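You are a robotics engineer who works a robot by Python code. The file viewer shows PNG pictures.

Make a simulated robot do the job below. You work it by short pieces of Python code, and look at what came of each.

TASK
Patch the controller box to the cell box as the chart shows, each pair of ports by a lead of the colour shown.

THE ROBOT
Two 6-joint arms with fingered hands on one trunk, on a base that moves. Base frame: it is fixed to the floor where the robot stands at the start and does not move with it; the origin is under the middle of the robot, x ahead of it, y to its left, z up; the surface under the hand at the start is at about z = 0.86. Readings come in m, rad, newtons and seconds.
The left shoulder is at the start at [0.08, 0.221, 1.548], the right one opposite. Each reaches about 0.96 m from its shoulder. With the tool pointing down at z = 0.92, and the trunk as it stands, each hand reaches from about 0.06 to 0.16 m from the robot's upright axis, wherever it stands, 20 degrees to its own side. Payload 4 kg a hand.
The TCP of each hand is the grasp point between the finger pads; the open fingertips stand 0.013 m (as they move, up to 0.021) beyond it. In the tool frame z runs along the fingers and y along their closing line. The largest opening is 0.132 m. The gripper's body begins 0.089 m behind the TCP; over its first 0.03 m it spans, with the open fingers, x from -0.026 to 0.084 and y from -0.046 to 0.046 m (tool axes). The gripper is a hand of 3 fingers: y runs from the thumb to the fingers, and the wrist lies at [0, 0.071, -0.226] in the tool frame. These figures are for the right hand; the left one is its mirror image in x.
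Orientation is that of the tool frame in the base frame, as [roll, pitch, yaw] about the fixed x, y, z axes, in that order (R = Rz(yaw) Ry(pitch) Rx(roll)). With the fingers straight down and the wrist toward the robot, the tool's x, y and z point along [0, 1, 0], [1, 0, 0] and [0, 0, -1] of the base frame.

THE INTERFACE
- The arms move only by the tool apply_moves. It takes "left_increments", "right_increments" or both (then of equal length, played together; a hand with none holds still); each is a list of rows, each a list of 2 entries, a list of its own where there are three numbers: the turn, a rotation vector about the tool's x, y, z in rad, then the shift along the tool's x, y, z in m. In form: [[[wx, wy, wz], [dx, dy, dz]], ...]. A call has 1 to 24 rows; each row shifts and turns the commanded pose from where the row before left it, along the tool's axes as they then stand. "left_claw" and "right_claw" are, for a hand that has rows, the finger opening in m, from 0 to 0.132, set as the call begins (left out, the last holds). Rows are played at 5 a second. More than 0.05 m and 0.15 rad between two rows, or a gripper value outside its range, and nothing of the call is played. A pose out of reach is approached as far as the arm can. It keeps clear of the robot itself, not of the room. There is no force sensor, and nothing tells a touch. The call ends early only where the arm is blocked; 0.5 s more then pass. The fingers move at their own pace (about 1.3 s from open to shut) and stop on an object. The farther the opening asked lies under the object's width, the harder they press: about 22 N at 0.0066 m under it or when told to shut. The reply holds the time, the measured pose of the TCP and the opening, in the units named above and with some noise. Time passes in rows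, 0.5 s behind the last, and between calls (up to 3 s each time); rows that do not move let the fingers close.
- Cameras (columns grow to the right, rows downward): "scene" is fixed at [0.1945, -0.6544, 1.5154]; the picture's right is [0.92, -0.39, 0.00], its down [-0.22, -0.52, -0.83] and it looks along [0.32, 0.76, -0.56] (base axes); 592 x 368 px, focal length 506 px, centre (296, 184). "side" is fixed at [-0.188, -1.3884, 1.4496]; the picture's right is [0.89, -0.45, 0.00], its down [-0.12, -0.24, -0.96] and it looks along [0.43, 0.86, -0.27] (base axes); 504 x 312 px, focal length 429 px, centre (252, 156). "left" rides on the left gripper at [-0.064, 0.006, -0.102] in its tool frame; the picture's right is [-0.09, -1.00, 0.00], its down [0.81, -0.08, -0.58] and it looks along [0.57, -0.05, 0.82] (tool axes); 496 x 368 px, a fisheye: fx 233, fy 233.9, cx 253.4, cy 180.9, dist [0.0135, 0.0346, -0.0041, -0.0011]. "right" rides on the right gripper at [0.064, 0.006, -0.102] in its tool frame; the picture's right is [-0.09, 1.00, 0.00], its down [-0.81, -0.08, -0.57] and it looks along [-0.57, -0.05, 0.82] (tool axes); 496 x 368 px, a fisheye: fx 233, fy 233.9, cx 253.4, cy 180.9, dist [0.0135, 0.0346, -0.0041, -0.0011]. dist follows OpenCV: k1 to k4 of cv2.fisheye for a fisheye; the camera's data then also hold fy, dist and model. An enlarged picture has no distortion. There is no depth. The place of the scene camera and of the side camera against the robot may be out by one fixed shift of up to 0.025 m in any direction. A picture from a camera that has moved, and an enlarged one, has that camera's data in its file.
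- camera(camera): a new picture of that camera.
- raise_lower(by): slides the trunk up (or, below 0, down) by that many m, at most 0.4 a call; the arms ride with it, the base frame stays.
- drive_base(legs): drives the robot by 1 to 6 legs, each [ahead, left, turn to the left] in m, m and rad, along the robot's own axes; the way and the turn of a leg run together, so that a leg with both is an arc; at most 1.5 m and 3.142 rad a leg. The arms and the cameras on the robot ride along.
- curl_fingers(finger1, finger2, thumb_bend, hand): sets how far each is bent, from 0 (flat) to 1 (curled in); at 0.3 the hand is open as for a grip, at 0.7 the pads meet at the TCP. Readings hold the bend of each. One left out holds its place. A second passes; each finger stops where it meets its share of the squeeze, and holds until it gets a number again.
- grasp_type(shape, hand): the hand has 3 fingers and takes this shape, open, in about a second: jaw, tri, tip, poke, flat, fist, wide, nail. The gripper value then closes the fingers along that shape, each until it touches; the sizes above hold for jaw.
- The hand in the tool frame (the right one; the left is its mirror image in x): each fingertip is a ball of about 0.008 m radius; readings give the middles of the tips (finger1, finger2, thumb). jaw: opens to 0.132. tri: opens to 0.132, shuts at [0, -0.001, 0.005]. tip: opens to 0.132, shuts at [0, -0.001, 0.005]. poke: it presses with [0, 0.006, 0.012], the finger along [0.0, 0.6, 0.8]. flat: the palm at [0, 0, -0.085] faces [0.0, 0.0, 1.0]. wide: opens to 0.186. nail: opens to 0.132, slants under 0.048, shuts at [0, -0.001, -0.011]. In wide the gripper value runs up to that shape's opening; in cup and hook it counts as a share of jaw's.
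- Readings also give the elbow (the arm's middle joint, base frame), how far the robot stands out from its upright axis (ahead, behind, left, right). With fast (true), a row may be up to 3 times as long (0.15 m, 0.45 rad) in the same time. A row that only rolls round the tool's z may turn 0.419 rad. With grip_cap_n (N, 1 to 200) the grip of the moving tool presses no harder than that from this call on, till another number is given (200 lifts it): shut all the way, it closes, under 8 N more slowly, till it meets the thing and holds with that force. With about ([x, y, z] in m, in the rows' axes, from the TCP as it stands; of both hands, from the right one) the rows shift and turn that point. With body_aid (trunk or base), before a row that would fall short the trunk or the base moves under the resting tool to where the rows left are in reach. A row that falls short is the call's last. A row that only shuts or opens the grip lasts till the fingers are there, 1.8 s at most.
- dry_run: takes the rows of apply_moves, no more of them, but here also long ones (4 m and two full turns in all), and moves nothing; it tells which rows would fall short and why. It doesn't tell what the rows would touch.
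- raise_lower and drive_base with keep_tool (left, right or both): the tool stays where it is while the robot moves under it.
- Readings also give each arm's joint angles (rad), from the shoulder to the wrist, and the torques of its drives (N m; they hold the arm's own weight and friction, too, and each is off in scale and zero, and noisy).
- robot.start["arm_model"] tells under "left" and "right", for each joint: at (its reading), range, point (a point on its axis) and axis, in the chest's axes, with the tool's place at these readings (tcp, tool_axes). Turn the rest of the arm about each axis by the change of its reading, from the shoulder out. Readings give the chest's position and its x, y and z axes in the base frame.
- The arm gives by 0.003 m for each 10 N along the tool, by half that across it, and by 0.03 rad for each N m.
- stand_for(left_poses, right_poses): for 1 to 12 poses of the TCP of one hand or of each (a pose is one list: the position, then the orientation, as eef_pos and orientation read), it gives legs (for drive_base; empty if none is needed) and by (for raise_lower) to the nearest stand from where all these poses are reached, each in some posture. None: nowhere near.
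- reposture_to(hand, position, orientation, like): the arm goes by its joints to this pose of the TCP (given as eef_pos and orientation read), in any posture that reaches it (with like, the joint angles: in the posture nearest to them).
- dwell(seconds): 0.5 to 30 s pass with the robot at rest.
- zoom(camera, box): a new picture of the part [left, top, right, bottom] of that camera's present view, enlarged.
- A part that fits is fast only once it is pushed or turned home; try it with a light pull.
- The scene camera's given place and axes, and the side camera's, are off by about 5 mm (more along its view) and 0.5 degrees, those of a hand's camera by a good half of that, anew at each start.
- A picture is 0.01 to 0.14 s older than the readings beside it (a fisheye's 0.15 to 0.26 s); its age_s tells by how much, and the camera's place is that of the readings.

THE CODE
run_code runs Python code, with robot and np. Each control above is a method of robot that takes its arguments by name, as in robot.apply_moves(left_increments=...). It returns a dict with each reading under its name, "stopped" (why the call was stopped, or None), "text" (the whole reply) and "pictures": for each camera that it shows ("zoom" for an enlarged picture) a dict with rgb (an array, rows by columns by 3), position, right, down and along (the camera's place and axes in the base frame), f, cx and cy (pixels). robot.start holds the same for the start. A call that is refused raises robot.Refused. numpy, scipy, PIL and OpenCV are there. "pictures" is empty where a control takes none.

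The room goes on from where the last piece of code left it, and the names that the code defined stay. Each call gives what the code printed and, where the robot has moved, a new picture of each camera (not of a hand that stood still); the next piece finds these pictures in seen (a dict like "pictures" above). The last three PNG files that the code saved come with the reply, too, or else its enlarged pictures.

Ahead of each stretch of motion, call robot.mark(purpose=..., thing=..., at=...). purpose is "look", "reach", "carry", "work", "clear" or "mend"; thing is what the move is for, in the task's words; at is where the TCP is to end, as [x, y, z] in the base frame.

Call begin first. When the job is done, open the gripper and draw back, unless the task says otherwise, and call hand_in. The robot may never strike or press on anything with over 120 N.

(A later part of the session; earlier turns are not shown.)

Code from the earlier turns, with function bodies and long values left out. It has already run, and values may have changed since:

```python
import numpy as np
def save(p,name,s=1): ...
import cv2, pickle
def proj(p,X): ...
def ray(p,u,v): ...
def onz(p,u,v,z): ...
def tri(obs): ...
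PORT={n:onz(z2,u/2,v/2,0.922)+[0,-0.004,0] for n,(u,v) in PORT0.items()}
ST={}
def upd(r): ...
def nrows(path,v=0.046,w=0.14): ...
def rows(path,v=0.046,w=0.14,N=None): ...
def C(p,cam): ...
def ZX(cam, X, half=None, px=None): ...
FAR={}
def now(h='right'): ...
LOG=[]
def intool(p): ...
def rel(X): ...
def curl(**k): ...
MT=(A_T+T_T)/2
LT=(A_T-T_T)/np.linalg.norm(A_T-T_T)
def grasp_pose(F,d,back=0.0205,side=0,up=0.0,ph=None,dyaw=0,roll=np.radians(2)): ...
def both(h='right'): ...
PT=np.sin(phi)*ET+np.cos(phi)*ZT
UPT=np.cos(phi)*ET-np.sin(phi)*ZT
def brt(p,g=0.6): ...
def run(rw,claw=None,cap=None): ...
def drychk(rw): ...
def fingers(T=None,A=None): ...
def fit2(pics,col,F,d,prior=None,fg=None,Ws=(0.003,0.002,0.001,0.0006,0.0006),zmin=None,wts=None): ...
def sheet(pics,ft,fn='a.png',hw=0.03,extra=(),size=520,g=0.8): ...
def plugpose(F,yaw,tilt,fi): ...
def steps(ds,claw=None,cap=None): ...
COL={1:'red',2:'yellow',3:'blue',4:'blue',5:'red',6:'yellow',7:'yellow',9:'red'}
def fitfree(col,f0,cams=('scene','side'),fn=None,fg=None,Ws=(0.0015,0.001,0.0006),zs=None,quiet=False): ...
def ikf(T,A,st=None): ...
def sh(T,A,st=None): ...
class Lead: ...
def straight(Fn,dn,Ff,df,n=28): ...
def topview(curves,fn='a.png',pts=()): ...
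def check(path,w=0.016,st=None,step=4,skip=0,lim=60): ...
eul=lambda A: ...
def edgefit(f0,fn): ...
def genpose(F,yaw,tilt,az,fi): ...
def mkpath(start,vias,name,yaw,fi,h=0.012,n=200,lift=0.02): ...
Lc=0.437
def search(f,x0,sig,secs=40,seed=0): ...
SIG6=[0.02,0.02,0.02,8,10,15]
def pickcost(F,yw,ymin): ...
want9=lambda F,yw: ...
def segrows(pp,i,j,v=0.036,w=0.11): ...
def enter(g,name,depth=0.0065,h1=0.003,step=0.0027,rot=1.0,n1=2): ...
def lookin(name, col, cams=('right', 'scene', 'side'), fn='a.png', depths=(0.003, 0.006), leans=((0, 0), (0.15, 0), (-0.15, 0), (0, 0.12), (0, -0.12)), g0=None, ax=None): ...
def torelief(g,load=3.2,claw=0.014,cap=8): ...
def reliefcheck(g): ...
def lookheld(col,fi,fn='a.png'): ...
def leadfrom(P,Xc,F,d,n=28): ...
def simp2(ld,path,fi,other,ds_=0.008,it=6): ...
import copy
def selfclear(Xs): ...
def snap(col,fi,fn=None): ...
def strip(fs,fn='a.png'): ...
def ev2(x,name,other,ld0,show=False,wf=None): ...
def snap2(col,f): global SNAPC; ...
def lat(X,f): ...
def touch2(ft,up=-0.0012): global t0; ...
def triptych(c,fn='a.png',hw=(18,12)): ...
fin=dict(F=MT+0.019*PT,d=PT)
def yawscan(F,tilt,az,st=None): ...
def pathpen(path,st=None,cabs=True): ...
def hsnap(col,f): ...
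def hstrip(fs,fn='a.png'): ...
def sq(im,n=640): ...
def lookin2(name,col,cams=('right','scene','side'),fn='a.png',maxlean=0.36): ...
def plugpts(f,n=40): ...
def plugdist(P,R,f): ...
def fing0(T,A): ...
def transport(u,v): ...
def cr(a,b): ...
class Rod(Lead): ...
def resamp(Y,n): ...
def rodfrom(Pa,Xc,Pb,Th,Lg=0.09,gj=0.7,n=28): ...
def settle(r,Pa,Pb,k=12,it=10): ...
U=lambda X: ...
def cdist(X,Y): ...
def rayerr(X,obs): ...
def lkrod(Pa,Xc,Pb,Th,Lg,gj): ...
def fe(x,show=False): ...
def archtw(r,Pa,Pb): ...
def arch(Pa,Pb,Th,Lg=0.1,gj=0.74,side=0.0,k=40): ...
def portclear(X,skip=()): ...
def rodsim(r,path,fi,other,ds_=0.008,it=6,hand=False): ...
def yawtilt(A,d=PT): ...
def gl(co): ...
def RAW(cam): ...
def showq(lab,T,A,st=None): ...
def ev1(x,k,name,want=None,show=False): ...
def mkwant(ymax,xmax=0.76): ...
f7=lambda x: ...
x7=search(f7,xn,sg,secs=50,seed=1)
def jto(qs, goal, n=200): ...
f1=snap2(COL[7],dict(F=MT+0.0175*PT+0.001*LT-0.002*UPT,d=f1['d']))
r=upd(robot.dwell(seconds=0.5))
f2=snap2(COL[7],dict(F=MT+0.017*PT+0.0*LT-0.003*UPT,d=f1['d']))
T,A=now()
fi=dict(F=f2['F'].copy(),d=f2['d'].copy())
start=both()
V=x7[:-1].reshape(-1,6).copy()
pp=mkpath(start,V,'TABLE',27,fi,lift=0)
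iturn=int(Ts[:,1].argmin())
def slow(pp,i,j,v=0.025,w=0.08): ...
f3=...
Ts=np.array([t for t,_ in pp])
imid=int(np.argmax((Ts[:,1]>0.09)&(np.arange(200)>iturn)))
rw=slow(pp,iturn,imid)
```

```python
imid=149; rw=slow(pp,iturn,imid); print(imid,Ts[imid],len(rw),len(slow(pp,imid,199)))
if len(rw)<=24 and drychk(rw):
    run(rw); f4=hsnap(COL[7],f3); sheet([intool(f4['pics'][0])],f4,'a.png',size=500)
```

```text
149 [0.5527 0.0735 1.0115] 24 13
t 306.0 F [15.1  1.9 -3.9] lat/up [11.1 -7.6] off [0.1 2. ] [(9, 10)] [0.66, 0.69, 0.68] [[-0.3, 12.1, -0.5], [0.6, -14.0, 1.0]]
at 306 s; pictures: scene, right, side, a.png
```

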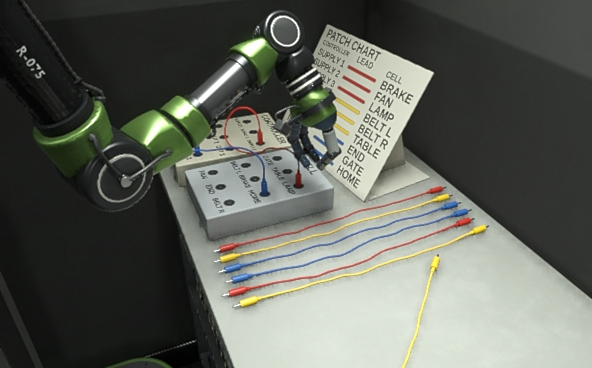

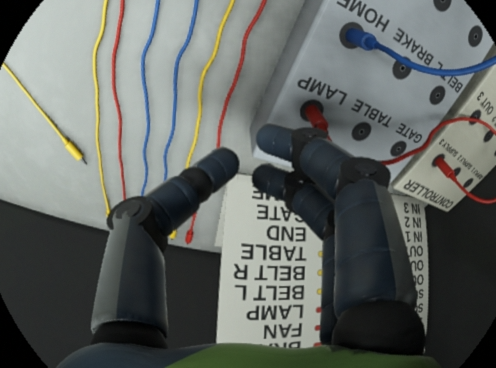

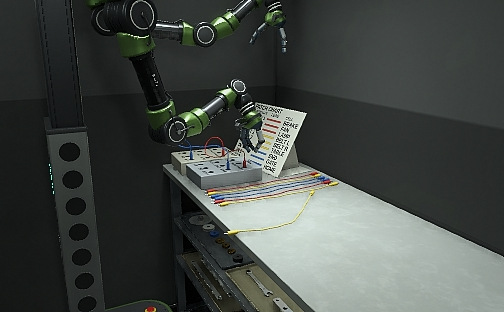

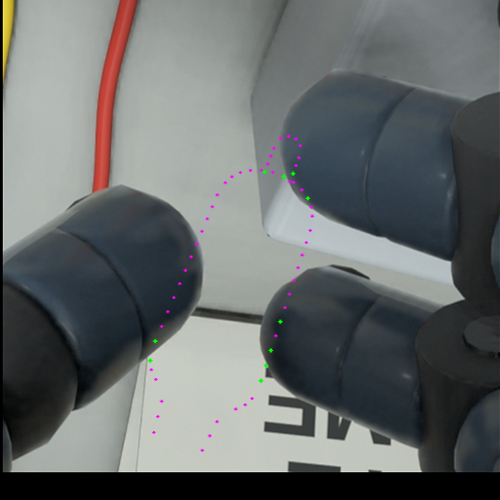

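```python
prev=None
for i,r in enumerate(LOG):
    if 'right_fingertips' not in r: continue
    tp=np.round(np.array(r['right_fingertips'])*1e3).astype(int); key=(tuple(tp.ravel()),)
    if key!=prev:
        print(i,'%.0f'%r['time'],'z%.3f'%r['right_eef_pos'][2],r['right_bend'],'B',*tp[0],'A',*tp[1],'T',*tp[2],'sep %.1f'%np.linalg.norm(tp[1]-tp[2]),'w %.1f'%(r['right_gripper_width']*1e3),r['text'].split('\n')[0][:50] if False else '')
    prev=key
print(LOG[-1]['text'][:1500])
```

```text
.7 
32 81 z0.942 [0.73, 0.71, 0.74] B 11 1 2 A -12 8 3 T 0 0 1 sep 14.6 w 0.0 
33 86 z1.054 [0.61, 0.61, 0.6] B 12 23 5 A -12 23 5 T -1 -24 4 sep 48.3 w 31.1 
34 91 z0.979 [0.65, 0.65, 0.65] B 12 17 4 A -12 16 5 T 0 -17 4 sep 35.1 w 15.8 
36 94 z0.876 [0.65, 0.65, 0.65] B 12 17 4 A -12 16 5 T 0 -16 3 sep 34.2 w 15.7 
37 95 z0.876 [0.65, 0.66, 0.7] B 12 17 4 A -12 13 5 T 0 -10 6 sep 26.0 w 13.7 
38 96 z0.891 [0.65, 0.65, 0.7] B 12 17 4 A -12 14 8 T 0 -10 9 sep 26.9 w 12.5 
41 104 z0.968 [0.65, 0.65, 0.7] B 12 17 4 A -12 14 8 T 0 -8 9 sep 25.1 w 12.2 
42 106 z0.955 [0.65, 0.68, 0.7] B 12 17 4 A -12 10 7 T 0 -7 10 sep 21.0 w 10.5 
43 108 z0.969 [0.65, 0.65, 0.65] B 12 17 4 A -12 16 5 T 0 -17 4 sep 35.1 w 16.1 
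44 110 z0.970 [0.72, 0.73, 0.74] B 11 4 4 A -12 1 3 T 0 -1 1 sep 12.3 w 0.0 
45 113 z0.983 [0.72, 0.73, 0.72] B 13 2 5 A -12 -1 4 T 0 0 1 sep 12.4 w 0.0 
47 115 z0.970 [0.73, 0.74, 0.73] B 11 2 4 A -13 -2 3 T 0 1 1 sep 13.5 w 0.0 
48 117 z0.965 [0.73, 0.77, 0.73] B 12 0 4 A -12 -7 0 T 0 1 0 sep 14.4 w 0.0 
49 118 z0.959 [0.73, 0.77, 0.73] B 12 0 4 A -13 -8 0 T 0 2 2 sep 16.5 w 0.0 
50 119 z0.961 [0.73, 0.77, 0.72] B 13 1 4 A -11 -7 0 T 0 1 0 sep 13.6 w 0.0 
51 121 z1.016 [0.62, 0.62, 0.62] B 12 21 6 A -12 21 5 T 0 -23 4 sep 45.6 w 26.6 
53 126 z1.151 [0.66, 0.67, 0.67] B 12 14 4 A -12 14 5 T 1 -16 4 sep 32.7 w 11.9 
56 133 z0.875 [0.66, 0.67, 0.66] B 12 14 4 A -12 14 5 T 1 -14 4 sep 30.9 w 11.8 
57 134 z0.876 [0.66, 0.66, 0.7] B 12 14 4 A -12 14 7 T 0 -7 6 sep 24.2 w 9.4 
58 136 z0.893 [0.66, 0.63, 0.7] B 12 14 4 A -12 16 11 T 0 -5 8 sep 24.4 w 7.9 
59 141 z0.971 [0.66, 0.66, 0.7] B 12 14 4 A -12 11 9 T 0 -2 8 sep 17.7 w 5.3 
60 145 z0.907 [0.67, 0.66, 0.66] B 12 13 5 A -11 13 6 T 0 -15 3 sep 30.2 w 10.8 
62 147 z0.875 [0.67, 0.66, 0.66] B 12 13 5 A -11 13 6 T 0 -13 3 sep 28.4 w 10.8 
63 148 z0.877 [0.67, 0.71, 0.66] B 12 13 5 A -12 7 4 T 0 -15 4 sep 25.1 w 15.7 
64 151 z0.942 [0.67, 0.74, 0.66] B 12 13 5 A -12 1 2 T 0 -16 5 sep 21.0 w 17.3 
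65 153 z0.898 [0.67, 0.67, 0.66] B 12 13 5 A -13 14 5 T 0 -14 4 sep 30.9 w 10.9 
66 155 z0.875 [0.67, 0.66, 0.67] B 12 13 5 A -12 14 6 T 0 -14 4 sep 30.5 w 9.9 
67 156 z0.874 [0.67, 0.64, 0.7] B 12 13 5 A -12 16 8 T -1 -6 6 sep 24.7 w 7.3 
68 159 z0.887 [0.67, 0.6, 0.31] B 12 13 5 A -12 21 10 T 0 -1 10 sep 25.1 w 4.3 
69 160 z0.876 [0.67, 0.59, 0.3] B 12 13 5 A -12 23 12 T 0 1 9 sep 25.2 w 2.0 
70 161 z0.876 [0.63, 0.58, 0.7] B 12 20 4 A -12 26 10 T 0 -7 10 sep 35.1 w 0.0 
71 163 z0.876 [0.67, 0.66, 0.67] B 12 14 5 A -12 14 6 T 0 -14 4 sep 30.5 w 10.8 
72 164 z0.876 [0.67, 0.67, 0.7] B 12 14 5 A -13 13 6 T 0 -8 7 sep 24.7 w 10.2 
73 166 z0.890 [0.67, 0.65, 0.7] B 12 14 5 A -13 14 6 T 0 -7 8 sep 24.8 w 8.9 
76 174 z0.955 [0.67, 0.66, 0.7] B 12 14 5 A -12 12 6 T 0 -7 8 sep 22.6 w 8.9 
78 176 z0.965 [0.66, 0.66, 0.66] B 12 14 5 A -12 15 6 T 0 -16 4 sep 33.3 w 13.8 
79 178 z0.966 [0.66, 0.68, 0.74] B 12 14 5 A -12 12 6 T 0 -3 3 sep 19.4 w 6.9 
80 180 z0.961 [0.66, 0.71, 0.7] B 12 14 5 A -12 7 4 T 1 -9 4 sep 20.6 w 11.5 
81 182 z0.957 [0.66, 0.7, 0.73] B 12 14 5 A -12 8 4 T 0 -5 3 sep 17.7 w 8.2 
82 184 z0.959 [0.66, 0.68, 0.73] B 12 14 5 A -12 11 6 T 0 -3 2 sep 18.9 w 6.7 
83 189 z0.972 [0.66, 0.66, 0.66] B 13 14 5 A -12 15 4 T 0 -15 4 sep 32.3 w 12.6 
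86 193 z0.875 [0.66, 0.66, 0.66] B 13 14 5 A -12 15 4 T 0 -14 4 sep 31.4 w 11.3 
87 195 z0.875 [0.66, 0.65, 0.7] B 13 14 5 A -12 14 8 T 0 -9 7 sep 26.0 w 9.9 
88 196 z0.889 [0.66, 0.63, 0.7] B 13 14 5 A -12 18 10 T 0 -6 9 sep 26.9 w 8.4 
89 202 z0.969 [0.66, 0.65, 0.7] B 13 14 5 A -12 13 9 T 0 -4 8 sep 20.8 w 6.6 
90 206 z0.935 [0.66, 0.66, 0.66] B 13 14 5 A -12 14 6 T 0 -15 4 sep 31.4 w 12.2 
94 211 z0.876 [0.66, 0.67, 0.67] B 13 14 5 A -12 12 6 T 0 -14 3 sep 28.8 w 14.9 
95 212 z0.887 [0.66, 0.68, 0.67] B 13 14 5 A -12 11 6 T 0 -14 4 sep 27.8 w 15.2 
96 213 z0.877 [0.66, 0.66, 0.66] B 13 14 5 A -12 16 5 T 0 -16 4 sep 34.2 w 14.0 
97 214 z0.876 [0.72, 0.67, 0.69] B 12 3 2 A -12 13 5 T 0 -8 2 sep 24.4 w 6.5 
98 215 z0.877 [0.72, 0.66, 0.68] B 13 6 2 A -12 14 5 T 0 -10 2 sep 27.0 w 10.7 
99 216 z0.876 [0.72, 0.67, 0.67] B 12 6 2 A -11 12 6 T 0 -12 3 sep 26.6 w 6.7 
100 218 z0.890 [0.72, 0.69, 0.68] B 12 6 2 A -12 9 5 T 0 -12 3 sep 24.3 w 6.6 
103 227 z1.019 [0.72, 0.71, 0.68] B 12 6 2 A -12 7 4 T 0 -12 3 sep 22.5 w 6.1 
104 230 z0.889 [0.66, 0.66, 0.66] B 12 13 5 A -13 14 5 T 0 -15 4 sep 31.8 w 13.2 
105 232 z0.876 [0.66, 0.66, 0.67] B 12 13 5 A -13 14 5 T 0 -13 4 sep 30.0 w 11.1 
106 234 z0.878 [0.66, 0.72, 0.65] B 12 13 5 A -12 5 2 T 0 -15 3 sep 23.3 w 16.8 
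107 235 z0.887 [0.66, 0.78, 0.66] B 12 13 5 A -11 -7 -4 T 0 -16 4 sep 16.3 w 15.9 
108 237 z0.937 [0.64, 0.64, 0.64] B 12 18 5 A -12 19 6 T -1 -19 4 sep 39.6 w 19.4 
109 238 z0.937 [0.31, 0.31, 0.3] B 12 72 6 A -12 73 5 T 0 -73 5 sep 146.5 w 131.0 
110 241 z0.937 [0.71, 0.71, 0.51] B 12 15 -12 A -11 16 -11 T 0 -17 -12 sep 34.8 w 16.0 
111 242 z0.937 [0.31, 0.31, 0.28] B 12 72 6 A -12 72 7 T -1 -74 5 sep 146.4 w 131.7 
112 248 z0.890 [0.66, 0.66, 0.66] B 12 15 5 A -12 14 5 T 0 -16 4 sep 32.3 w 12.4 
114 251 z0.876 [0.66, 0.69, 0.66] B 12 15 5 A -12 11 6 T 0 -14 3 sep 27.9 w 16.0 
115 252 z0.883 [0.66, 0.7, 0.7] B 12 15 5 A -12 8 5 T -1 -13 6 sep 23.7 w 14.6 
116 254 z0.884 [0.66, 0.69, 0.7] B 12 15 5 A -12 10 5 T 0 -12 6 sep 25.1 w 13.3 
117 256 z0.877 [0.66, 0.69, 0.67] B 12 15 5 A -12 10 5 T 0 -13 3 sep 26.0 w 14.8 
118 258 z0.888 [0.66, 0.69, 0.69] B 12 15 5 A -12 10 5 T 0 -11 4 sep 24.2 w 12.9 
124 272 z0.950 [0.66, 0.7, 0.68] B 12 15 5 A -12 8 6 T 0 -11 4 sep 22.6 w 12.6 
125 273 z0.945 [0.66, 0.71, 0.68] B 12 15 5 A -12 5 4 T 0 -12 4 sep 20.8 w 13.2 
126 274 z0.967 [0.65, 0.65, 0.65] B 12 16 5 A -11 17 5 T 0 -18 4 sep 36.7 w 16.8 
127 276 z0.968 [0.65, 0.69, 0.74] B 12 16 5 A -12 8 6 T 0 -2 1 sep 16.4 w 6.9 
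128 277 z0.969 [0.66, 0.66, 0.67] B 12 14 5 A -12 15 5 T 0 -16 5 sep 33.2 w 12.3 
129 278 z0.969 [0.66, 0.69, 0.71] B 12 14 5 A -12 9 6 T 0 -6 3 sep 19.4 w 8.5 
130 280 z0.960 [0.66, 0.7, 0.7] B 13 16 6 A -12 8 5 T 0 -7 3 sep 19.3 w 10.2 
131 281 z0.959 [0.66, 0.71, 0.69] B 13 16 6 A -12 6 4 T 0 -9 3 sep 19.2 w 11.5 
132 282 z0.953 [0.66, 0.71, 0.69] B 13 16 6 A -12 7 6 T 0 -8 2 sep 19.6 w 10.5 
133 284 z0.958 [0.65, 0.69, 0.74] B 12 16 5 A -12 8 7 T 0 -6 2 sep 19.1 w 9.7 
134 286 z0.992 [0.64, 0.64, 0.64] B 13 18 5 A -12 19 5 T 0 -20 4 sep 40.8 w 19.7 
136 292 z0.892 [0.66, 0.66, 0.67] B 12 13 6 A -11 15 5 T 0 -15 4 sep 32.0 w 11.8 
137 293 z0.877 [0.66, 0.66, 0.66] B 12 13 6 A -11 15 5 T 0 -14 4 sep 31.0 w 11.9 
138 295 z0.875 [0.66, 0.68, 0.66] B 12 13 6 A -12 10 5 T 0 -14 3 sep 26.9 w 15.4 
139 297 z0.888 [0.66, 0.66, 0.7] B 12 13 6 A -12 13 7 T 0 -10 5 sep 26.0 w 11.8 
140 298 z0.888 [0.66, 0.67, 0.7] B 12 13 6 A -11 13 6 T 0 -10 5 sep 25.5 w 11.7 
142 306 z1.012 [0.66, 0.69, 0.68] B 12 13 6 A -12 10 5 T 1 -13 4 sep 26.4 w 14.0 
time: 306.0
left_eef_pos: [0.7442, 0.3062, 1.3982]
left_orientation: [2.886, -0.051, -2.278]
left_gripper_width: 0.1318
left_shape: jaw
left_bend: [0.3, 0.3, 0.3]
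left_fingertips: [[-0.0117, 0.0736, 0.0055], [0.0117, 0.0742, 0.0055], [-0.0005, -0.0754, 0.0039]]
left_joint angles: [-0.096, 1.335, 0.0, 0.929, 0.304, -1.902, 2.691]
left_joint torques: [-0.42, 27.0, -1.61, 6.9, 0.28, 0.34, -0.27]
left_elbow: [0.4501, 0.3499, 1.4473]
right_eef_pos: [0.552, 0.073, 1.0116]
right_orientation: [3.097, 0.148, -2.699]
right_gripper_width: 0.014
right_shape: fingers
right_bend: [0.66, 0.69, 0.68]
right_fingertips: [[0.0125, 0.0134, 0.0057], [-0.0116, 0.0102, 0.0051], [0.0009, -0.0127, 0.0042]]
right_joint angles: [-0.387, 0.209, 0.0, 1.765, 2.485, 1.742, 1.375]
right_joint torques: [0.91, 12.31, -1.23, 7.6, -0.38, -0.15, 0.14]
right_elbow: [0.1858, -0.0111, 1.1393]
right joints allow a turn about the tool's z of: [0.349, -0.873]
trunk travel left (down, up): [-0.751, 0.089]
robot x, y, heading: [-0.0011, 0.1626, 0.002]
stands out: [0.832, 0.29, 0.299, 0.314]
chest position: [0.0047, 0.1643, 1.4979]
chest axes: [[1.0, 0.0011, -0.0034], [-0.0011, 1.0, -0.0002], [0.0034, 0.0002, 1.0]]
at 306 s; pictures: none, as the robot has not moved
```

```python
pD=C(ZX('side',[0.5,-0.27,0.865],px=70),'side'); save(brt(pD,0.9),'a.png',1.6)
pL=C(ZX('left',[0.5,-0.27,0.865],px=60),'left'); save(brt(pL,0.9),'b.png',1.2)
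```

```text
at 306 s; pictures: a.png, b.png
```

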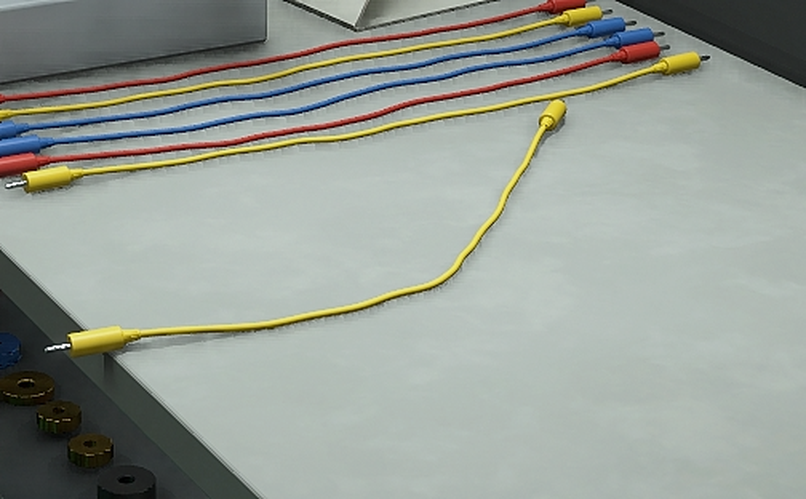

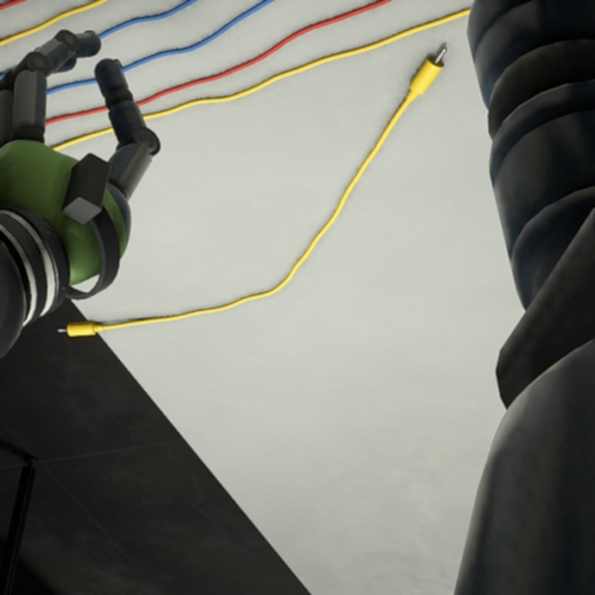

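```python
a_=tri([(pD,70/1.6,344/1.6),(pL,67/1.2,329/1.2)]) if False else None
def tri2(obs):
    Am=np.zeros((3,3)); bm=np.zeros(3)
    for p,u,v in obs:
        d=ray(p,u,v); d=d/np.linalg.norm(d); M=np.eye(3)-np.outer(d,d); Am+=M; bm+=M@np.array(p['position'])
    return np.linalg.solve(Am,bm)
Ff=tri2([(pD,71/1.6,344/1.6),(pL,67/1.2,329/1.2)]); Fr=tri2([(pD,121/1.6,337/1.6),(pL,95/1.2,328/1.2)]); print(Ff,Fr,np.linalg.norm(Ff-Fr))
pcs=[C(ZX('side',Ff),'side'),C(ZX('left',Ff,px=20),'left')]
fe_=fit2(pcs,COL[7],Ff,(Ff-Fr)/np.linalg.norm(Ff-Fr),None,None,(0.004,0.003,0.002,0.001,0.0006,0.0006)); print(fe_['F'],fe_['d'],fe_['inl'])
edge=np.array([[x,y,0.86] for x in (0.297,0.300,0.303) for y in (-0.36,-0.34,-0.32,-0.30)])
sheet(pcs,fe_,'a.png',hw=0.045,extra=edge,size=650)
uvc=np.array([(104,327),(140,321),(190,314),(235,303),(275,289),(300,262),(325,228),(345,195),(370,155),(395,118),(413,95)])/1.2
cab=np.array([onz(pL,*u,0.862) for u in uvc]); print(cab.round(3))
Fq=onz(pL,437/1.2,62/1.2,0.866); dq=Fq-onz(pL,419/1.2,88/1.2,0.866); FAR[7]=fitfree(COL[7],dict(F=Fq,d=dq/np.linalg.norm(dq)),('scene','side'),fn='b.png')
```

```text
[ 0.2794 -0.298   0.8665] [ 0.3075 -0.3046  0.8669] 0.028774390770676127
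[ 0.279  -0.3008  0.8664] [-0.9901  0.1375 -0.0273] [(37, 60), (25, 60)]
[[ 0.314 -0.311  0.862]
 [ 0.355 -0.314  0.862]
 [ 0.408 -0.32   0.862]
 [ 0.456 -0.319  0.862]
 [ 0.499 -0.312  0.862]
 [ 0.535 -0.286  0.862]
 [ 0.571 -0.254  0.862]
 [ 0.602 -0.224  0.862]
 [ 0.637 -0.189  0.862]
 [ 0.668 -0.161  0.862]
 [ 0.687 -0.144  0.862]]
('scene', 'side') F [ 0.713  -0.1175  0.8663] yaw 41.8 dz -0.004 [(48, 60), (40, 60)]
at 306 s; pictures: a.png, b.png
```

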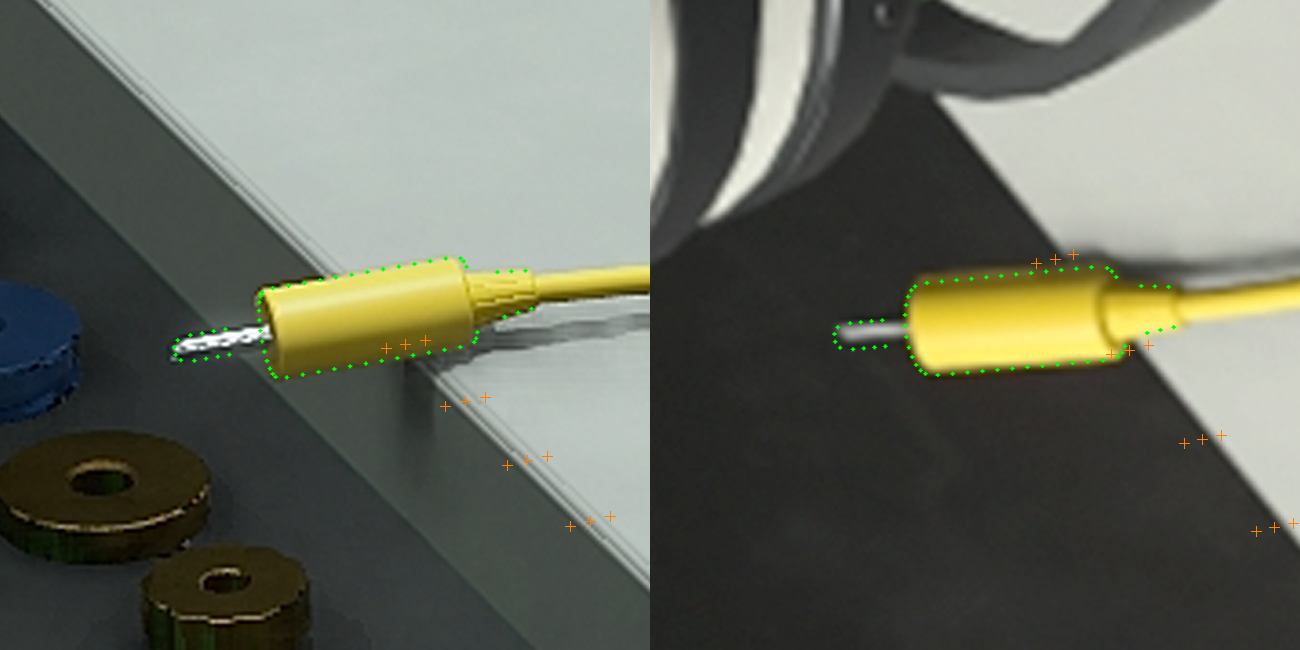

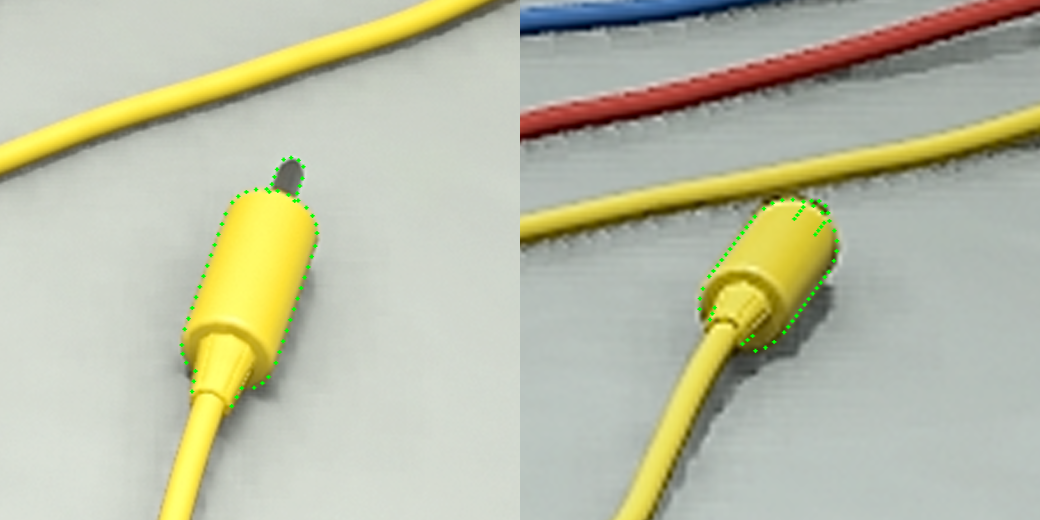

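```python
def sim1(ld,path,fi,ds_=0.007,it=6):
    out=[]; Fp=None; ks=2e4; Xs=[]
    for t,a in path:
        F=t+a@fi['F']; d=a@fi['d']
        if Fp is None: Fp,dp=F,d
        n=max(1,int(np.ceil(max(np.linalg.norm(F-Fp),0.04*np.linalg.norm(d-dp))/ds_))); pk=None
        for u in np.arange(1,n+1)/n:
            f=Fp+u*(F-Fp); e=dp+u*(d-dp); e/=np.linalg.norm(e); ld.step({0:f,1:f-0.039*e},it if u<1 else it+4)
        X=ld.X; f0=ks*(X[0]-F); f1=ks*(X[1]-F+0.039*d); c=F-0.019*d; M=np.cross(X[0]-c,f0)+np.cross(X[1]-c,f1); fo=f0+f1
        out.append([M@a@LT*1e3,M@a@UPT*1e3,fo@d*100,fo@a@UPT*100,fo@a@LT*100]); Xs.append(X.copy()); Fp,dp=F,d
    return np.array(out),Xs
t,a=pp[0]; F7=dict(F=np.array([0.8538,-0.1107,0.8662]),d=np.array([1.,0,0]))
ld=Lead(straight(t+a@fi['F'],a@fi['d'],F7['F'],F7['d']),Lg=0.1,wp=0.4,mu=0.8,L=Lc)
m,Xs=sim1(ld,pp[:120:4],fi); np.set_printoptions(linewidth=220,suppress=True)
print('x ',np.array([(t+a@fi['F'])[0]*1e3 for t,a in pp[:120:4]]).round(0).astype(int))
for nme,row in zip(('Mp','My','ax','up','lt'),m.T): print(nme,row.round(0).astype(int))
topview([(X,(int(255*i/30),0,int(255-255*i/30))) for i,X in enumerate(Xs) if i in(12,14,16,18,20)]+[(np.r_[[fe_['F']],cab,[FAR[7]['F']]],(0,160,0))])
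```

```text
x  [345 334 324 314 304 294 284 274 264 254 243 233 229 239 256 272 289 305 322 339 356 372 389 406 423 440 457 474 491 505]
Mp [  6   8   9   9   9   9   9  10  10  10  10  10  11   7   5   3   0  -5  -9 -11 -12 -10  -8  -5  -3  -2  -1   0   0  -1]
My [ -2   6   8   9  10  11  12  13  14  14  15  16  16  -7 -16 -20 -22 -23 -23 -21 -19 -17 -16 -17 -17 -17 -18 -18 -19 -19]
ax [ 74 -50 -48 -47 -47 -46 -45 -45 -45 -44 -43 -42 -41  47  52  52  51  49  45  39  34  29  27  27  28  30  33  35  38  41]
up [-41 -60 -60 -60 -60 -61 -61 -61 -61 -61 -62 -62 -63 -42 -36 -32 -27 -22 -17 -14 -14 -17 -20 -24 -27 -29 -30 -30 -30 -29]
lt [ -4  10  13  15  16  18  19  21  22  24  24  25  26 -15 -18 -17 -16 -14 -11  -7  -4  -1   0   0  -1  -1  -2  -2  -3  -3]
at 306 s; pictures: a.png
```

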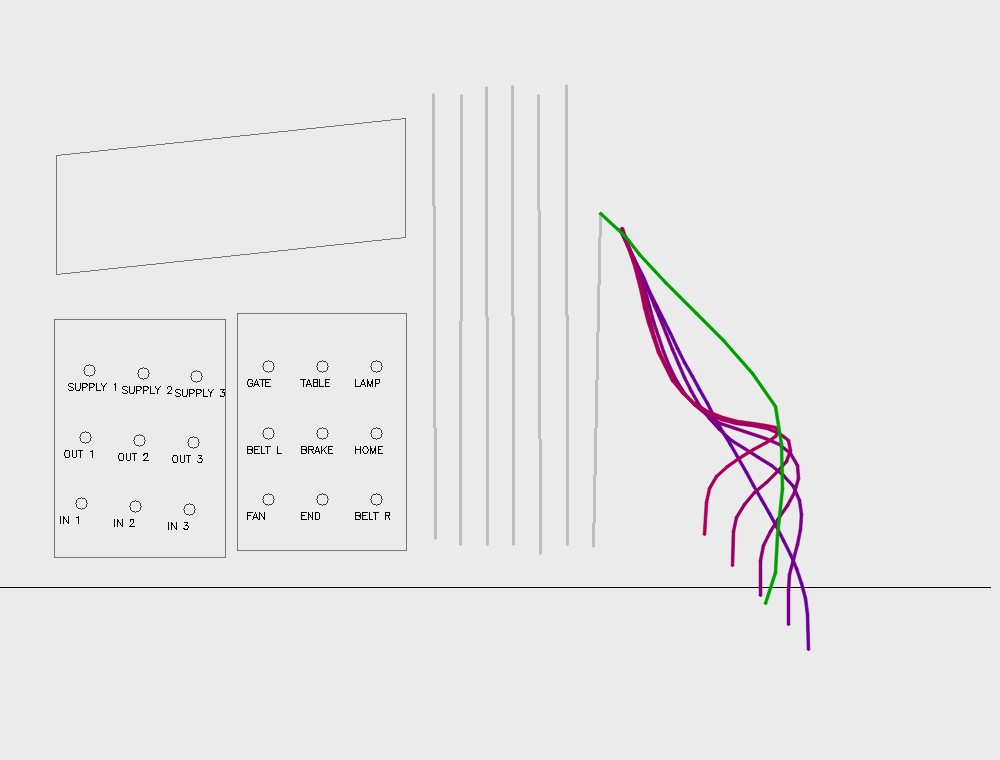

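```python
def layfrom(Fn,dn,Xc,Ff,df,n=28):
    return np.r_[[Fn],resamp(np.r_[[Fn-0.039*dn],Xc,[Ff-0.039*df]],n-2),[Ff]]
def ev1(x,lay,name,want=None,show=False,lift=0.012,n=26):
    vias=x[:-1].reshape(-1,6); pp=mkpath(start,vias,name,x[-1],fi,n=n,lift=lift); pen=pathpen(pp)
    if pen>40 and not show: return 150+pen
    ld=copy.deepcopy(lay); m,Xs=sim1(ld,pp+[plugpose(PORT[name],x[-1],0,fi)],fi); Fe=ld.X[-1]; d=Fe-ld.X[-2]; yw=np.degrees(np.arctan2(d[1],d[0]))
    land=want(Fe,yw) if want else 0; ax=np.maximum(m[1:,2]-25*np.abs([(a@fi['d'])[2] for t,a in pp[1:]]+[1]),0)
    c=np.mean((m[:,0]**2+0.5*m[:,1]**2)**2)**0.25+0.7*np.mean(ax**4)**0.25+pen+land+0.25*nrows(pp)
    if show:
        print('cost %.1f pen %.1f land %.1f rows %d'%(c,pen,land,nrows(pp)),'far',Fe.round(3),'yaw %.0f'%yw); print(' Mp',m[:,0].round(0).astype(int),'\n My',m[:,1].round(0).astype(int),'\n ax',m[:,2].round(0).astype(int)); print(vias.round(2),x[-1].round(0)); return Xs
    return c
PE=dict(back=0.0145,side=0.0,ph=np.radians(34),dyaw=0,roll=np.radians(1.5))
start=grasp_pose(fe_['F'],fe_['d'],up=-0.002,**PE); print(sh(*start)); fi=dict(F=start[1].T@(fe_['F']-start[0]),d=start[1].T@fe_['d']); print(rel(fi['F']))
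lay=Lead(layfrom(fe_['F'],fe_['d'],cab[1:-1],FAR[7]['F'],FAR[7]['d']),Lg=0.11,wp=0.3,mu=0.5,L=Lc)
sg=np.r_[np.tile(SIG6,4),8]; W7=mkwant(-0.135,0.75)
xa=np.r_[np.ravel([(0.28,-0.2,0.90,5,80,10),(0.36,-0.06,0.97,5,55,-10),(0.48,0.06,1.04,10,28,-35),(0.55,0.17,1.04,22,8,-60)]),28]
xa=search(lambda x:ev1(x,lay,'TABLE',W7),xa,sg,secs=55,seed=1); Xs=ev1(xa,lay,'TABLE',W7,True)
topview([(X,(int(255*i/27),0,int(255-255*i/27))) for i,X in enumerate(Xs) if i%3==0 or i==26])
```

```text
[1.0932 2.3447 1.6768 0.5468] m0.33 b0.21
[14.34  0.    2.15]
evals 258 cost 46.0
cost 46.0 pen 0.0 land 0.0 rows 18 far [ 0.735 -0.148  0.866] yaw -53
 Mp [ 6  9 11 13 14 15 15 16 17 19 21 22 21 19 15 10  6  3  1  1  1  3  6  8  6  2 -4] 
 My [ -6  -4  -4  -3  -4  -5  -8 -12 -14 -15 -16 -17 -18 -21 -24 -26 -26 -28 -29 -31 -31 -32 -34 -37 -36 -29 -25] 
 ax [  27   12    8    5    4    6   12   21   27   31   34   37   41   44   46   48   49   50   53   55   58   60   62   66   65   59 -111]
[[  0.26  -0.18   0.89  -4.73  80.59 -25.57]
 [  0.32  -0.08   0.94   0.49  57.52  -0.4 ]
 [  0.49   0.06   1.    22.87  31.48  -0.99]
 [  0.56   0.17   1.02  16.46   5.8  -36.35]] 17.0
at 306 s; pictures: a.png
```

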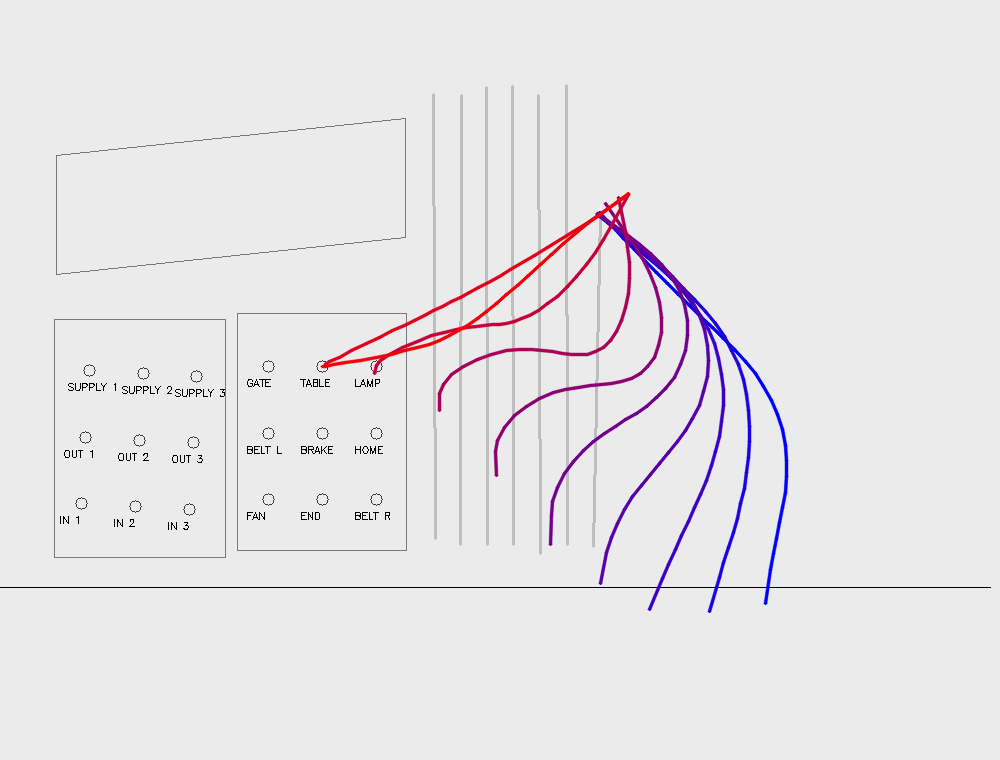

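```python
def fsph(T,A,tips):
    P=[];R=[]
    for t,sg_ in zip(np.array(tips)*1e-3,(1,1,-1)):
        pts=[t,t+[0,sg_*0.015,-0.016],np.array([t[0],sg_*0.044,-0.046]),np.array([t[0],sg_*0.031,-0.09])]
        for a,b,r in zip(pts[:-1],pts[1:],(0.008,0.0092,0.011) if sg_>0 else(0.009,0.0098,0.012)):
            for s in np.linspace(0,1,14): P.append(a+s*(b-a)); R.append(r)
    return T+np.array(P)@A.T,np.array(R)
def edgeclear(P,R,xe=0.2995): return np.where(P[:,0]>xe,P[:,2]-0.86,np.hypot(xe-P[:,0],np.maximum(P[:,2]-0.86,0)))-R
OPEN=[(12,14,5),(-12,14,5),(0,-15,4)]; SHUT=[(12,14,5),(-12,11,5),(0,-12,4)]
for ph in (28,34,40):
  for back in (13,15,17):
    o=[]
    for roll in (-8,-3,2):
        for up_ in np.arange(2,-8,-0.25):
            T,A=grasp_pose(fe_['F'],fe_['d'],back=back*1e-3,up=up_*1e-3,ph=np.radians(ph),roll=np.radians(roll)); c=edgeclear(*fsph(T,A,OPEN))
            if c.min()<0: break
        tp=T+np.array(SHUT)*1e-3@A.T; o.append('roll %d up %.1f off %.1f (%s)'%(roll,up_,((tp[1,2]+tp[2,2])/2-0.8664)*1e3,'BAT'[c.argmin()//42]+str(c.argmin()%42)))
    print(ph,back,' | '.join(o))
```

```text
28 13 roll -8 up 2.0 off 4.1 (T14) | roll -3 up 1.8 off 3.9 (T14) | roll 2 up -1.0 off 1.1 (T7)
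28 15 roll -8 up 2.0 off 4.1 (T14) | roll -3 up 1.8 off 3.9 (T14) | roll 2 up -0.8 off 1.4 (T6)
28 17 roll -8 up 2.0 off 4.1 (T14) | roll -3 up 1.8 off 3.9 (T14) | roll 2 up -0.2 off 1.9 (T4)
34 13 roll -8 up 2.0 off 4.2 (T14) | roll -3 up 0.2 off 2.4 (T7) | roll 2 up -2.0 off 0.2 (T7)
34 15 roll -8 up 2.0 off 4.2 (T14) | roll -3 up 0.5 off 2.7 (T5) | roll 2 up -1.2 off 0.9 (T5)
34 17 roll -8 up 2.0 off 4.2 (T4) | roll -3 up 0.8 off 2.9 (T4) | roll 2 up -0.8 off 1.4 (T3)
40 13 roll -8 up 1.2 off 3.4 (T7) | roll -3 up -0.8 off 1.4 (T6) | roll 2 up -2.8 off -0.6 (T6)
40 15 roll -8 up 1.8 off 3.9 (T5) | roll -3 up -0.2 off 1.9 (T4) | roll 2 up -1.5 off 0.7 (A0)
40 17 roll -8 up 2.0 off 4.2 (T3) | roll -3 up 0.5 off 2.7 (T3) | roll 2 up -1.0 off 1.2 (A0)
at 306 s; pictures: none, as the robot has not moved
```

```python
for roll in (4,6,8):
    for up_ in np.arange(2,-8,-0.25):
        T,A=grasp_pose(fe_['F'],fe_['d'],back=0.0145,up=up_*1e-3,ph=np.radians(34),roll=np.radians(roll)); c=edgeclear(*fsph(T,A,OPEN))
        if c.min()<0: break
    tp=T+np.array(SHUT)*1e-3@A.T; print('roll %d up %.1f off %.1f (%s)'%(roll,up_,((tp[1,2]+tp[2,2])/2-0.8664)*1e3,'BAT'[c.argmin()//42]+str(c.argmin()%42)))
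PE=dict(back=0.0145,side=0.0,ph=np.radians(34),dyaw=0,roll=np.radians(4.5))
hov=grasp_pose(fe_['F'],fe_['d'],up=0.015,**PE); qh=ikf(*hov); qv=ikf(*genpose((0.36,-0.22,0.95),0,60,-3,fin))
pt_=jto([qv,qh],hov); print(check(pt_)); rw=segrows(pt_,0,199,v=0.046,w=0.14); print(len(rw))
if drychk(rw):
    robot.mark(purpose='mend',thing='yellow lead, near plug (slipped)',at=(hov[0]-[0,0,0.017]).tolist())
    run(rw,claw=0.0125,cap=10)
    robot.camera(camera='right'); tn,an=now(); pcs=[C(ZX('right',fe_['F']-0.012*fe_['d'],px=50),'right'),C(ZX('side',fe_['F']),'side')]
    fh=fit2(pcs[:1],COL[7],fe_['F'],fe_['d'],lambda F,d:[(F[2]-0.8664)/0.001,(d[2]+0.02)/0.01],fingers(tn,an),(0.003,0.002,0.001,0.0006)); print(fh['F'],fh['d'],fh['inl'],rel(an.T@(fh['F']-tn)),rel(ST['right_fingertips']))
    sheet(pcs[:1],fh,'a.png',extra=[[0.2995,y,0.86] for y in np.arange(-0.34,-0.26,0.01)],hw=0.035)
```

```text
roll 4 up -1.2 off 0.9 (A0)
roll 6 up -0.8 off 1.4 (A0)
roll 8 up -0.2 off 1.9 (A0)
margin (0.16, 104, 5) body 0.18 dq 0.05 rows 13 qend [0.48 0.21 1.17 2.3  1.72 0.54] {'table': (15, 'A0', 199), 'cab9': (48, 'A0', 0)}
14
[ 0.2826 -0.3014  0.8664] [-0.9869  0.1569 -0.0368] [(50, 60)] [ 15.15   3.15 -14.14] [[ 10.37   4.91  20.12]
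 [ -0.2   16.02  -0.02]
 [ -0.41 -16.1   -0.59]]
at 309 s; pictures: scene, right, side, a.png
```

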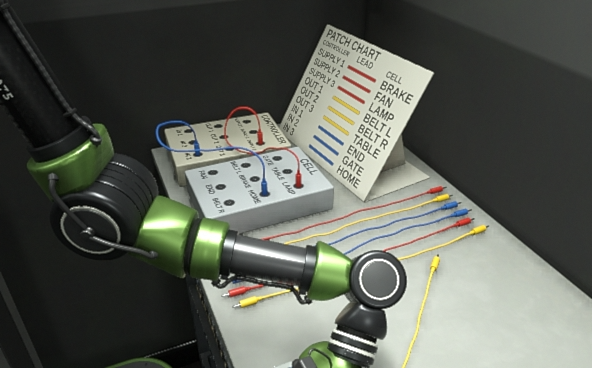

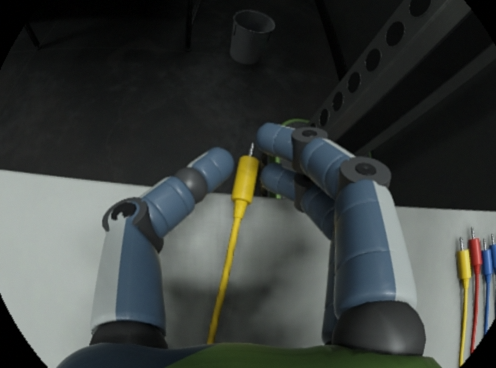

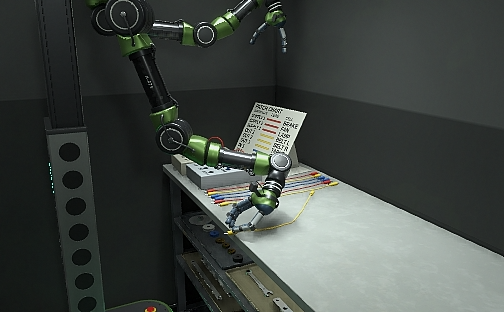

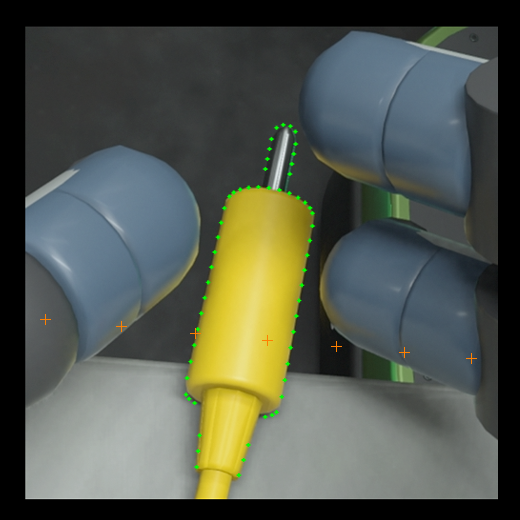

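```python
PK=dict(back=0.0145,side=0.0,ph=np.radians(34),dyaw=0,roll=np.radians(3))
touch2(fh,up=-0.0028)
robot.camera(camera='right'); tn,an=now(); pcs=[C(ZX('right',fh['F']-0.012*fh['d'],px=50),'right'),C(ZX('side',fh['F']),'side')]
fh2=fit2(pcs[:1],COL[7],fh['F'],fh['d'],lambda F,d:[(F[2]-0.8664)/0.002,(d[2]+0.03)/0.02],fingers(tn,an),(0.003,0.002,0.001,0.0006)); print(fh2['F'],fh2['d'],fh2['inl'],rel(an.T@(fh2['F']-0.0145*fh2['d']-tn)))
fh2['oks']=fh2['oks']*1; sheet(pcs[:1],fh2,'a.png',hw=0.035); save(brt(pcs[1],0.8),'b.png')
```

```text
force [-0.6 -0.1  1.8] z 0.8738 cmd 0.8729 tips [[-0.1, 16.4, 1.0], [-0.4, -16.1, -0.6]]
[ 0.2811 -0.2997  0.8654] [-0.9844  0.1618 -0.069 ] [(38, 46)] [ 0.96  0.72 -0.71]
at 311 s; pictures: scene, right, side, a.png, b.png
```

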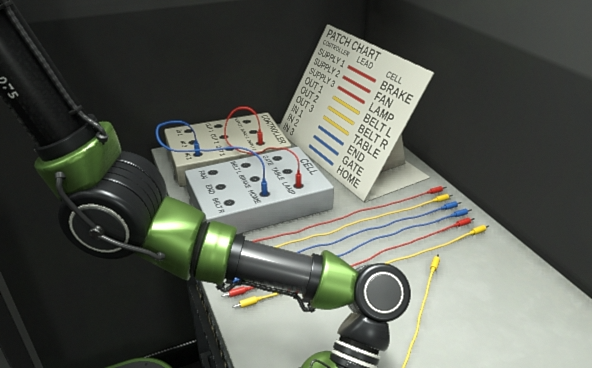

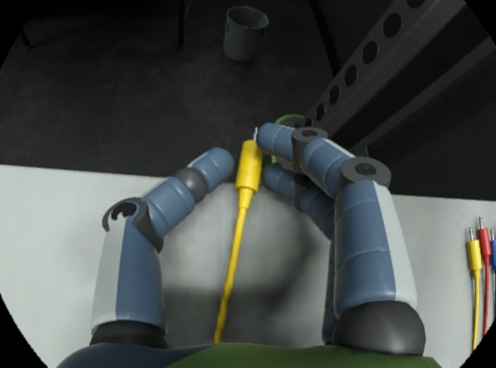

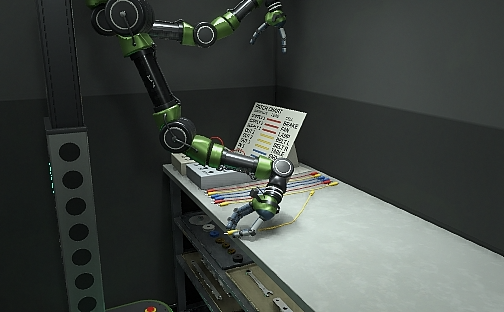

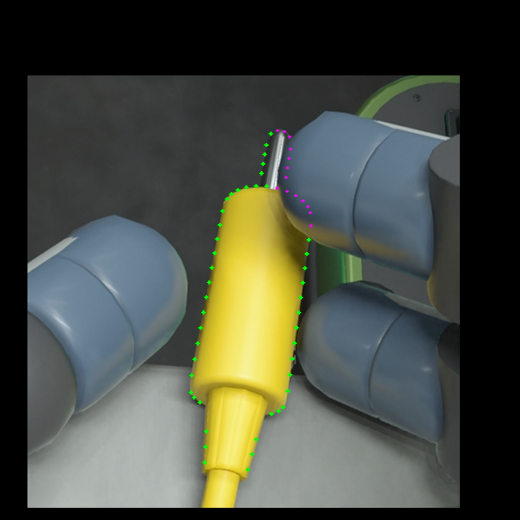

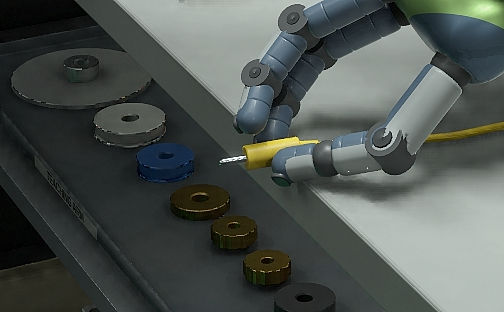

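```python
curl(finger2=0.705,thumb_bend=0.685)
robot.mark(purpose='carry',thing='yellow lead, near plug to TABLE',at=plugpose(PORT['TABLE'],25,0,fi)[0].tolist())
steps([(0,0,3),(0,0.5,3),(0,1.5,4),(0,3,4),(0,0,0)])
f1=hsnap(COL[7],dict(F=MT+0.0155*PT+0.000*LT+0.0015*UPT,d=an.T@fh2['d'])); sheet([intool(f1['pics'][0])],f1,'a.png',size=500)
```

```text
bend [0.66, 0.66, 0.66] tips rel [[10.37, 4.91, 20.12], [1.71, 16.03, 0.04], [-1.61, -14.86, 0.27]] w 0.015
t 313.7 F [ 8.2 -1.6 17.8] lat/up [ 3.4 39.1] off [ 2.8 -5.8] [(8, 15)] [0.66, 0.68, 0.67] [[0.8, 13.2, -0.8], [-0.0, -13.0, 0.6]]
at 314 s; pictures: scene, right, side, a.png
```

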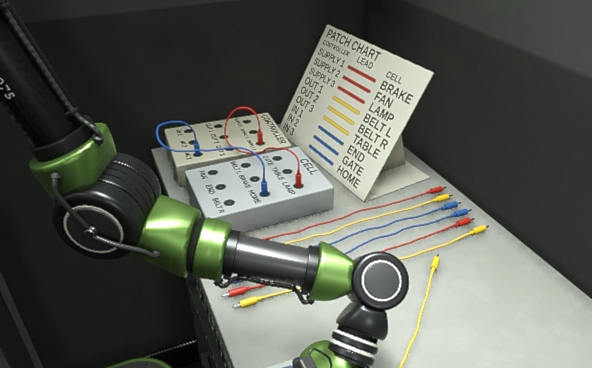

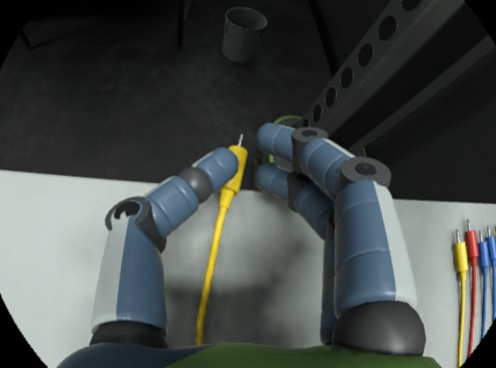

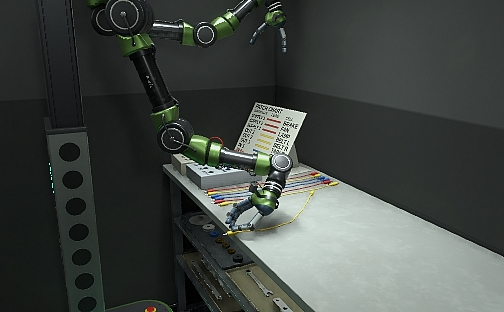

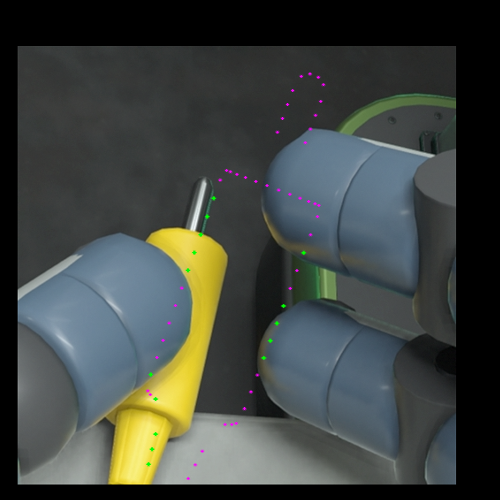

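```python
robot.camera(camera='right'); tn,an=now(); pcs=[C(ZX('right',fh2['F']-0.012*fh2['d'],px=50),'right')]
fh3=fit2(pcs,COL[7],fh2['F'],fh2['d'],lambda F,d:[(F[2]-0.014*d[2]-0.8664)/0.0007,(d[2]+0.05)/0.03],fingers(tn,an),(0.005,0.003,0.002,0.001,0.0006)); print(fh3['F'],fh3['d'],fh3['inl'])
p=pcs[0]; g_=p['rgb'].astype(float).mean(2); E=[]
for u in list(range(20,130,15))+list(range(260,330,10)):
    col_=cv2.GaussianBlur(g_,(0,0),1.5)[:,u]; v0=int(proj(p,[0.304,fh3['F'][1],0.86])[0][1]); seg=np.diff(col_[v0-35:v0+35]); v=v0-35+seg.argmax()+0.5; E.append(onz(p,u,v,0.86))
E=np.array(E); print(E[:,:2].round(4).T); xe=np.median(E[:,0])
sheet(pcs,fh3,'a.png',hw=0.035,extra=[[xe,y,0.86] for y in np.arange(-0.34,-0.26,0.01)])
for ph in (28,32,36):
  for back in (12,13.5,15):
    o=[]
    for roll in (3,6,9):
        for up_ in np.arange(3,-8,-0.25):
            T,A=grasp_pose(fh3['F'],fh3['d'],back=back*1e-3,up=up_*1e-3,ph=np.radians(ph),roll=np.radians(roll)); c=np.minimum(edgeclear(*fsph(T,A,OPEN),xe),edgeclear(*fsph(T,A,SHUT),xe))
            if c.min()<0.0007: break
        tp=T+np.array(SHUT)*1e-3@A.T; o.append('roll %d up %.1f off %.1f (%s)'%(roll,up_,((tp[1,2]+tp[2,2])/2-0.8664)*1e3,'BAT'[c.argmin()//42]+str(c.argmin()%42)))
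    print(ph,back,' | '.join(o))
```

```text
[ 0.2807 -0.3003  0.8644] [-0.9678  0.211  -0.1372] [(29, 42)]
[[ 0.3028  0.3049  0.3013  0.3012  0.3017  0.3009  0.3019  0.3094  0.3083  0.3054  0.3041  0.304   0.3041  0.3041  0.3042]
 [-0.3292 -0.3273 -0.3258 -0.324  -0.3221 -0.3204 -0.3185 -0.3162 -0.2994 -0.2981 -0.2969 -0.2955 -0.2942 -0.2929 -0.2916]]
28 12 roll 3 up -1.0 off 1.1 (T14) | roll 6 up -2.5 off -0.4 (T14) | roll 9 up -1.8 off 0.4 (A3)
28 13.5 roll 3 up -0.8 off 1.4 (T14) | roll 6 up -1.5 off 0.6 (A2) | roll 9 up -0.8 off 1.4 (A2)
28 15 roll 3 up -0.8 off 1.4 (T14) | roll 6 up -0.2 off 1.9 (A0) | roll 9 up 0.5 off 2.6 (A0)
32 12 roll 3 up -2.0 off 0.2 (T14) | roll 6 up -3.0 off -0.8 (A3) | roll 9 up -2.0 off 0.2 (A3)
32 13.5 roll 3 up -2.0 off 0.2 (T14) | roll 6 up -1.5 off 0.7 (A1) | roll 9 up -0.8 off 1.4 (A1)
32 15 roll 3 up -0.8 off 1.4 (A0) | roll 6 up -0.2 off 1.9 (A0) | roll 9 up 0.5 off 2.7 (A0)
36 12 roll 3 up -3.2 off -1.1 (T14) | roll 6 up -3.2 off -1.1 (A2) | roll 9 up -2.5 off -0.3 (A3)
36 13.5 roll 3 up -2.2 off -0.1 (A1) | roll 6 up -1.8 off 0.4 (A1) | roll 9 up -1.0 off 1.2 (A1)
36 15 roll 3 up -0.8 off 1.4 (A0) | roll 6 up -0.2 off 1.9 (A0) | roll 9 up 0.5 off 2.7 (A0)
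at 314 s; pictures: a.png
```

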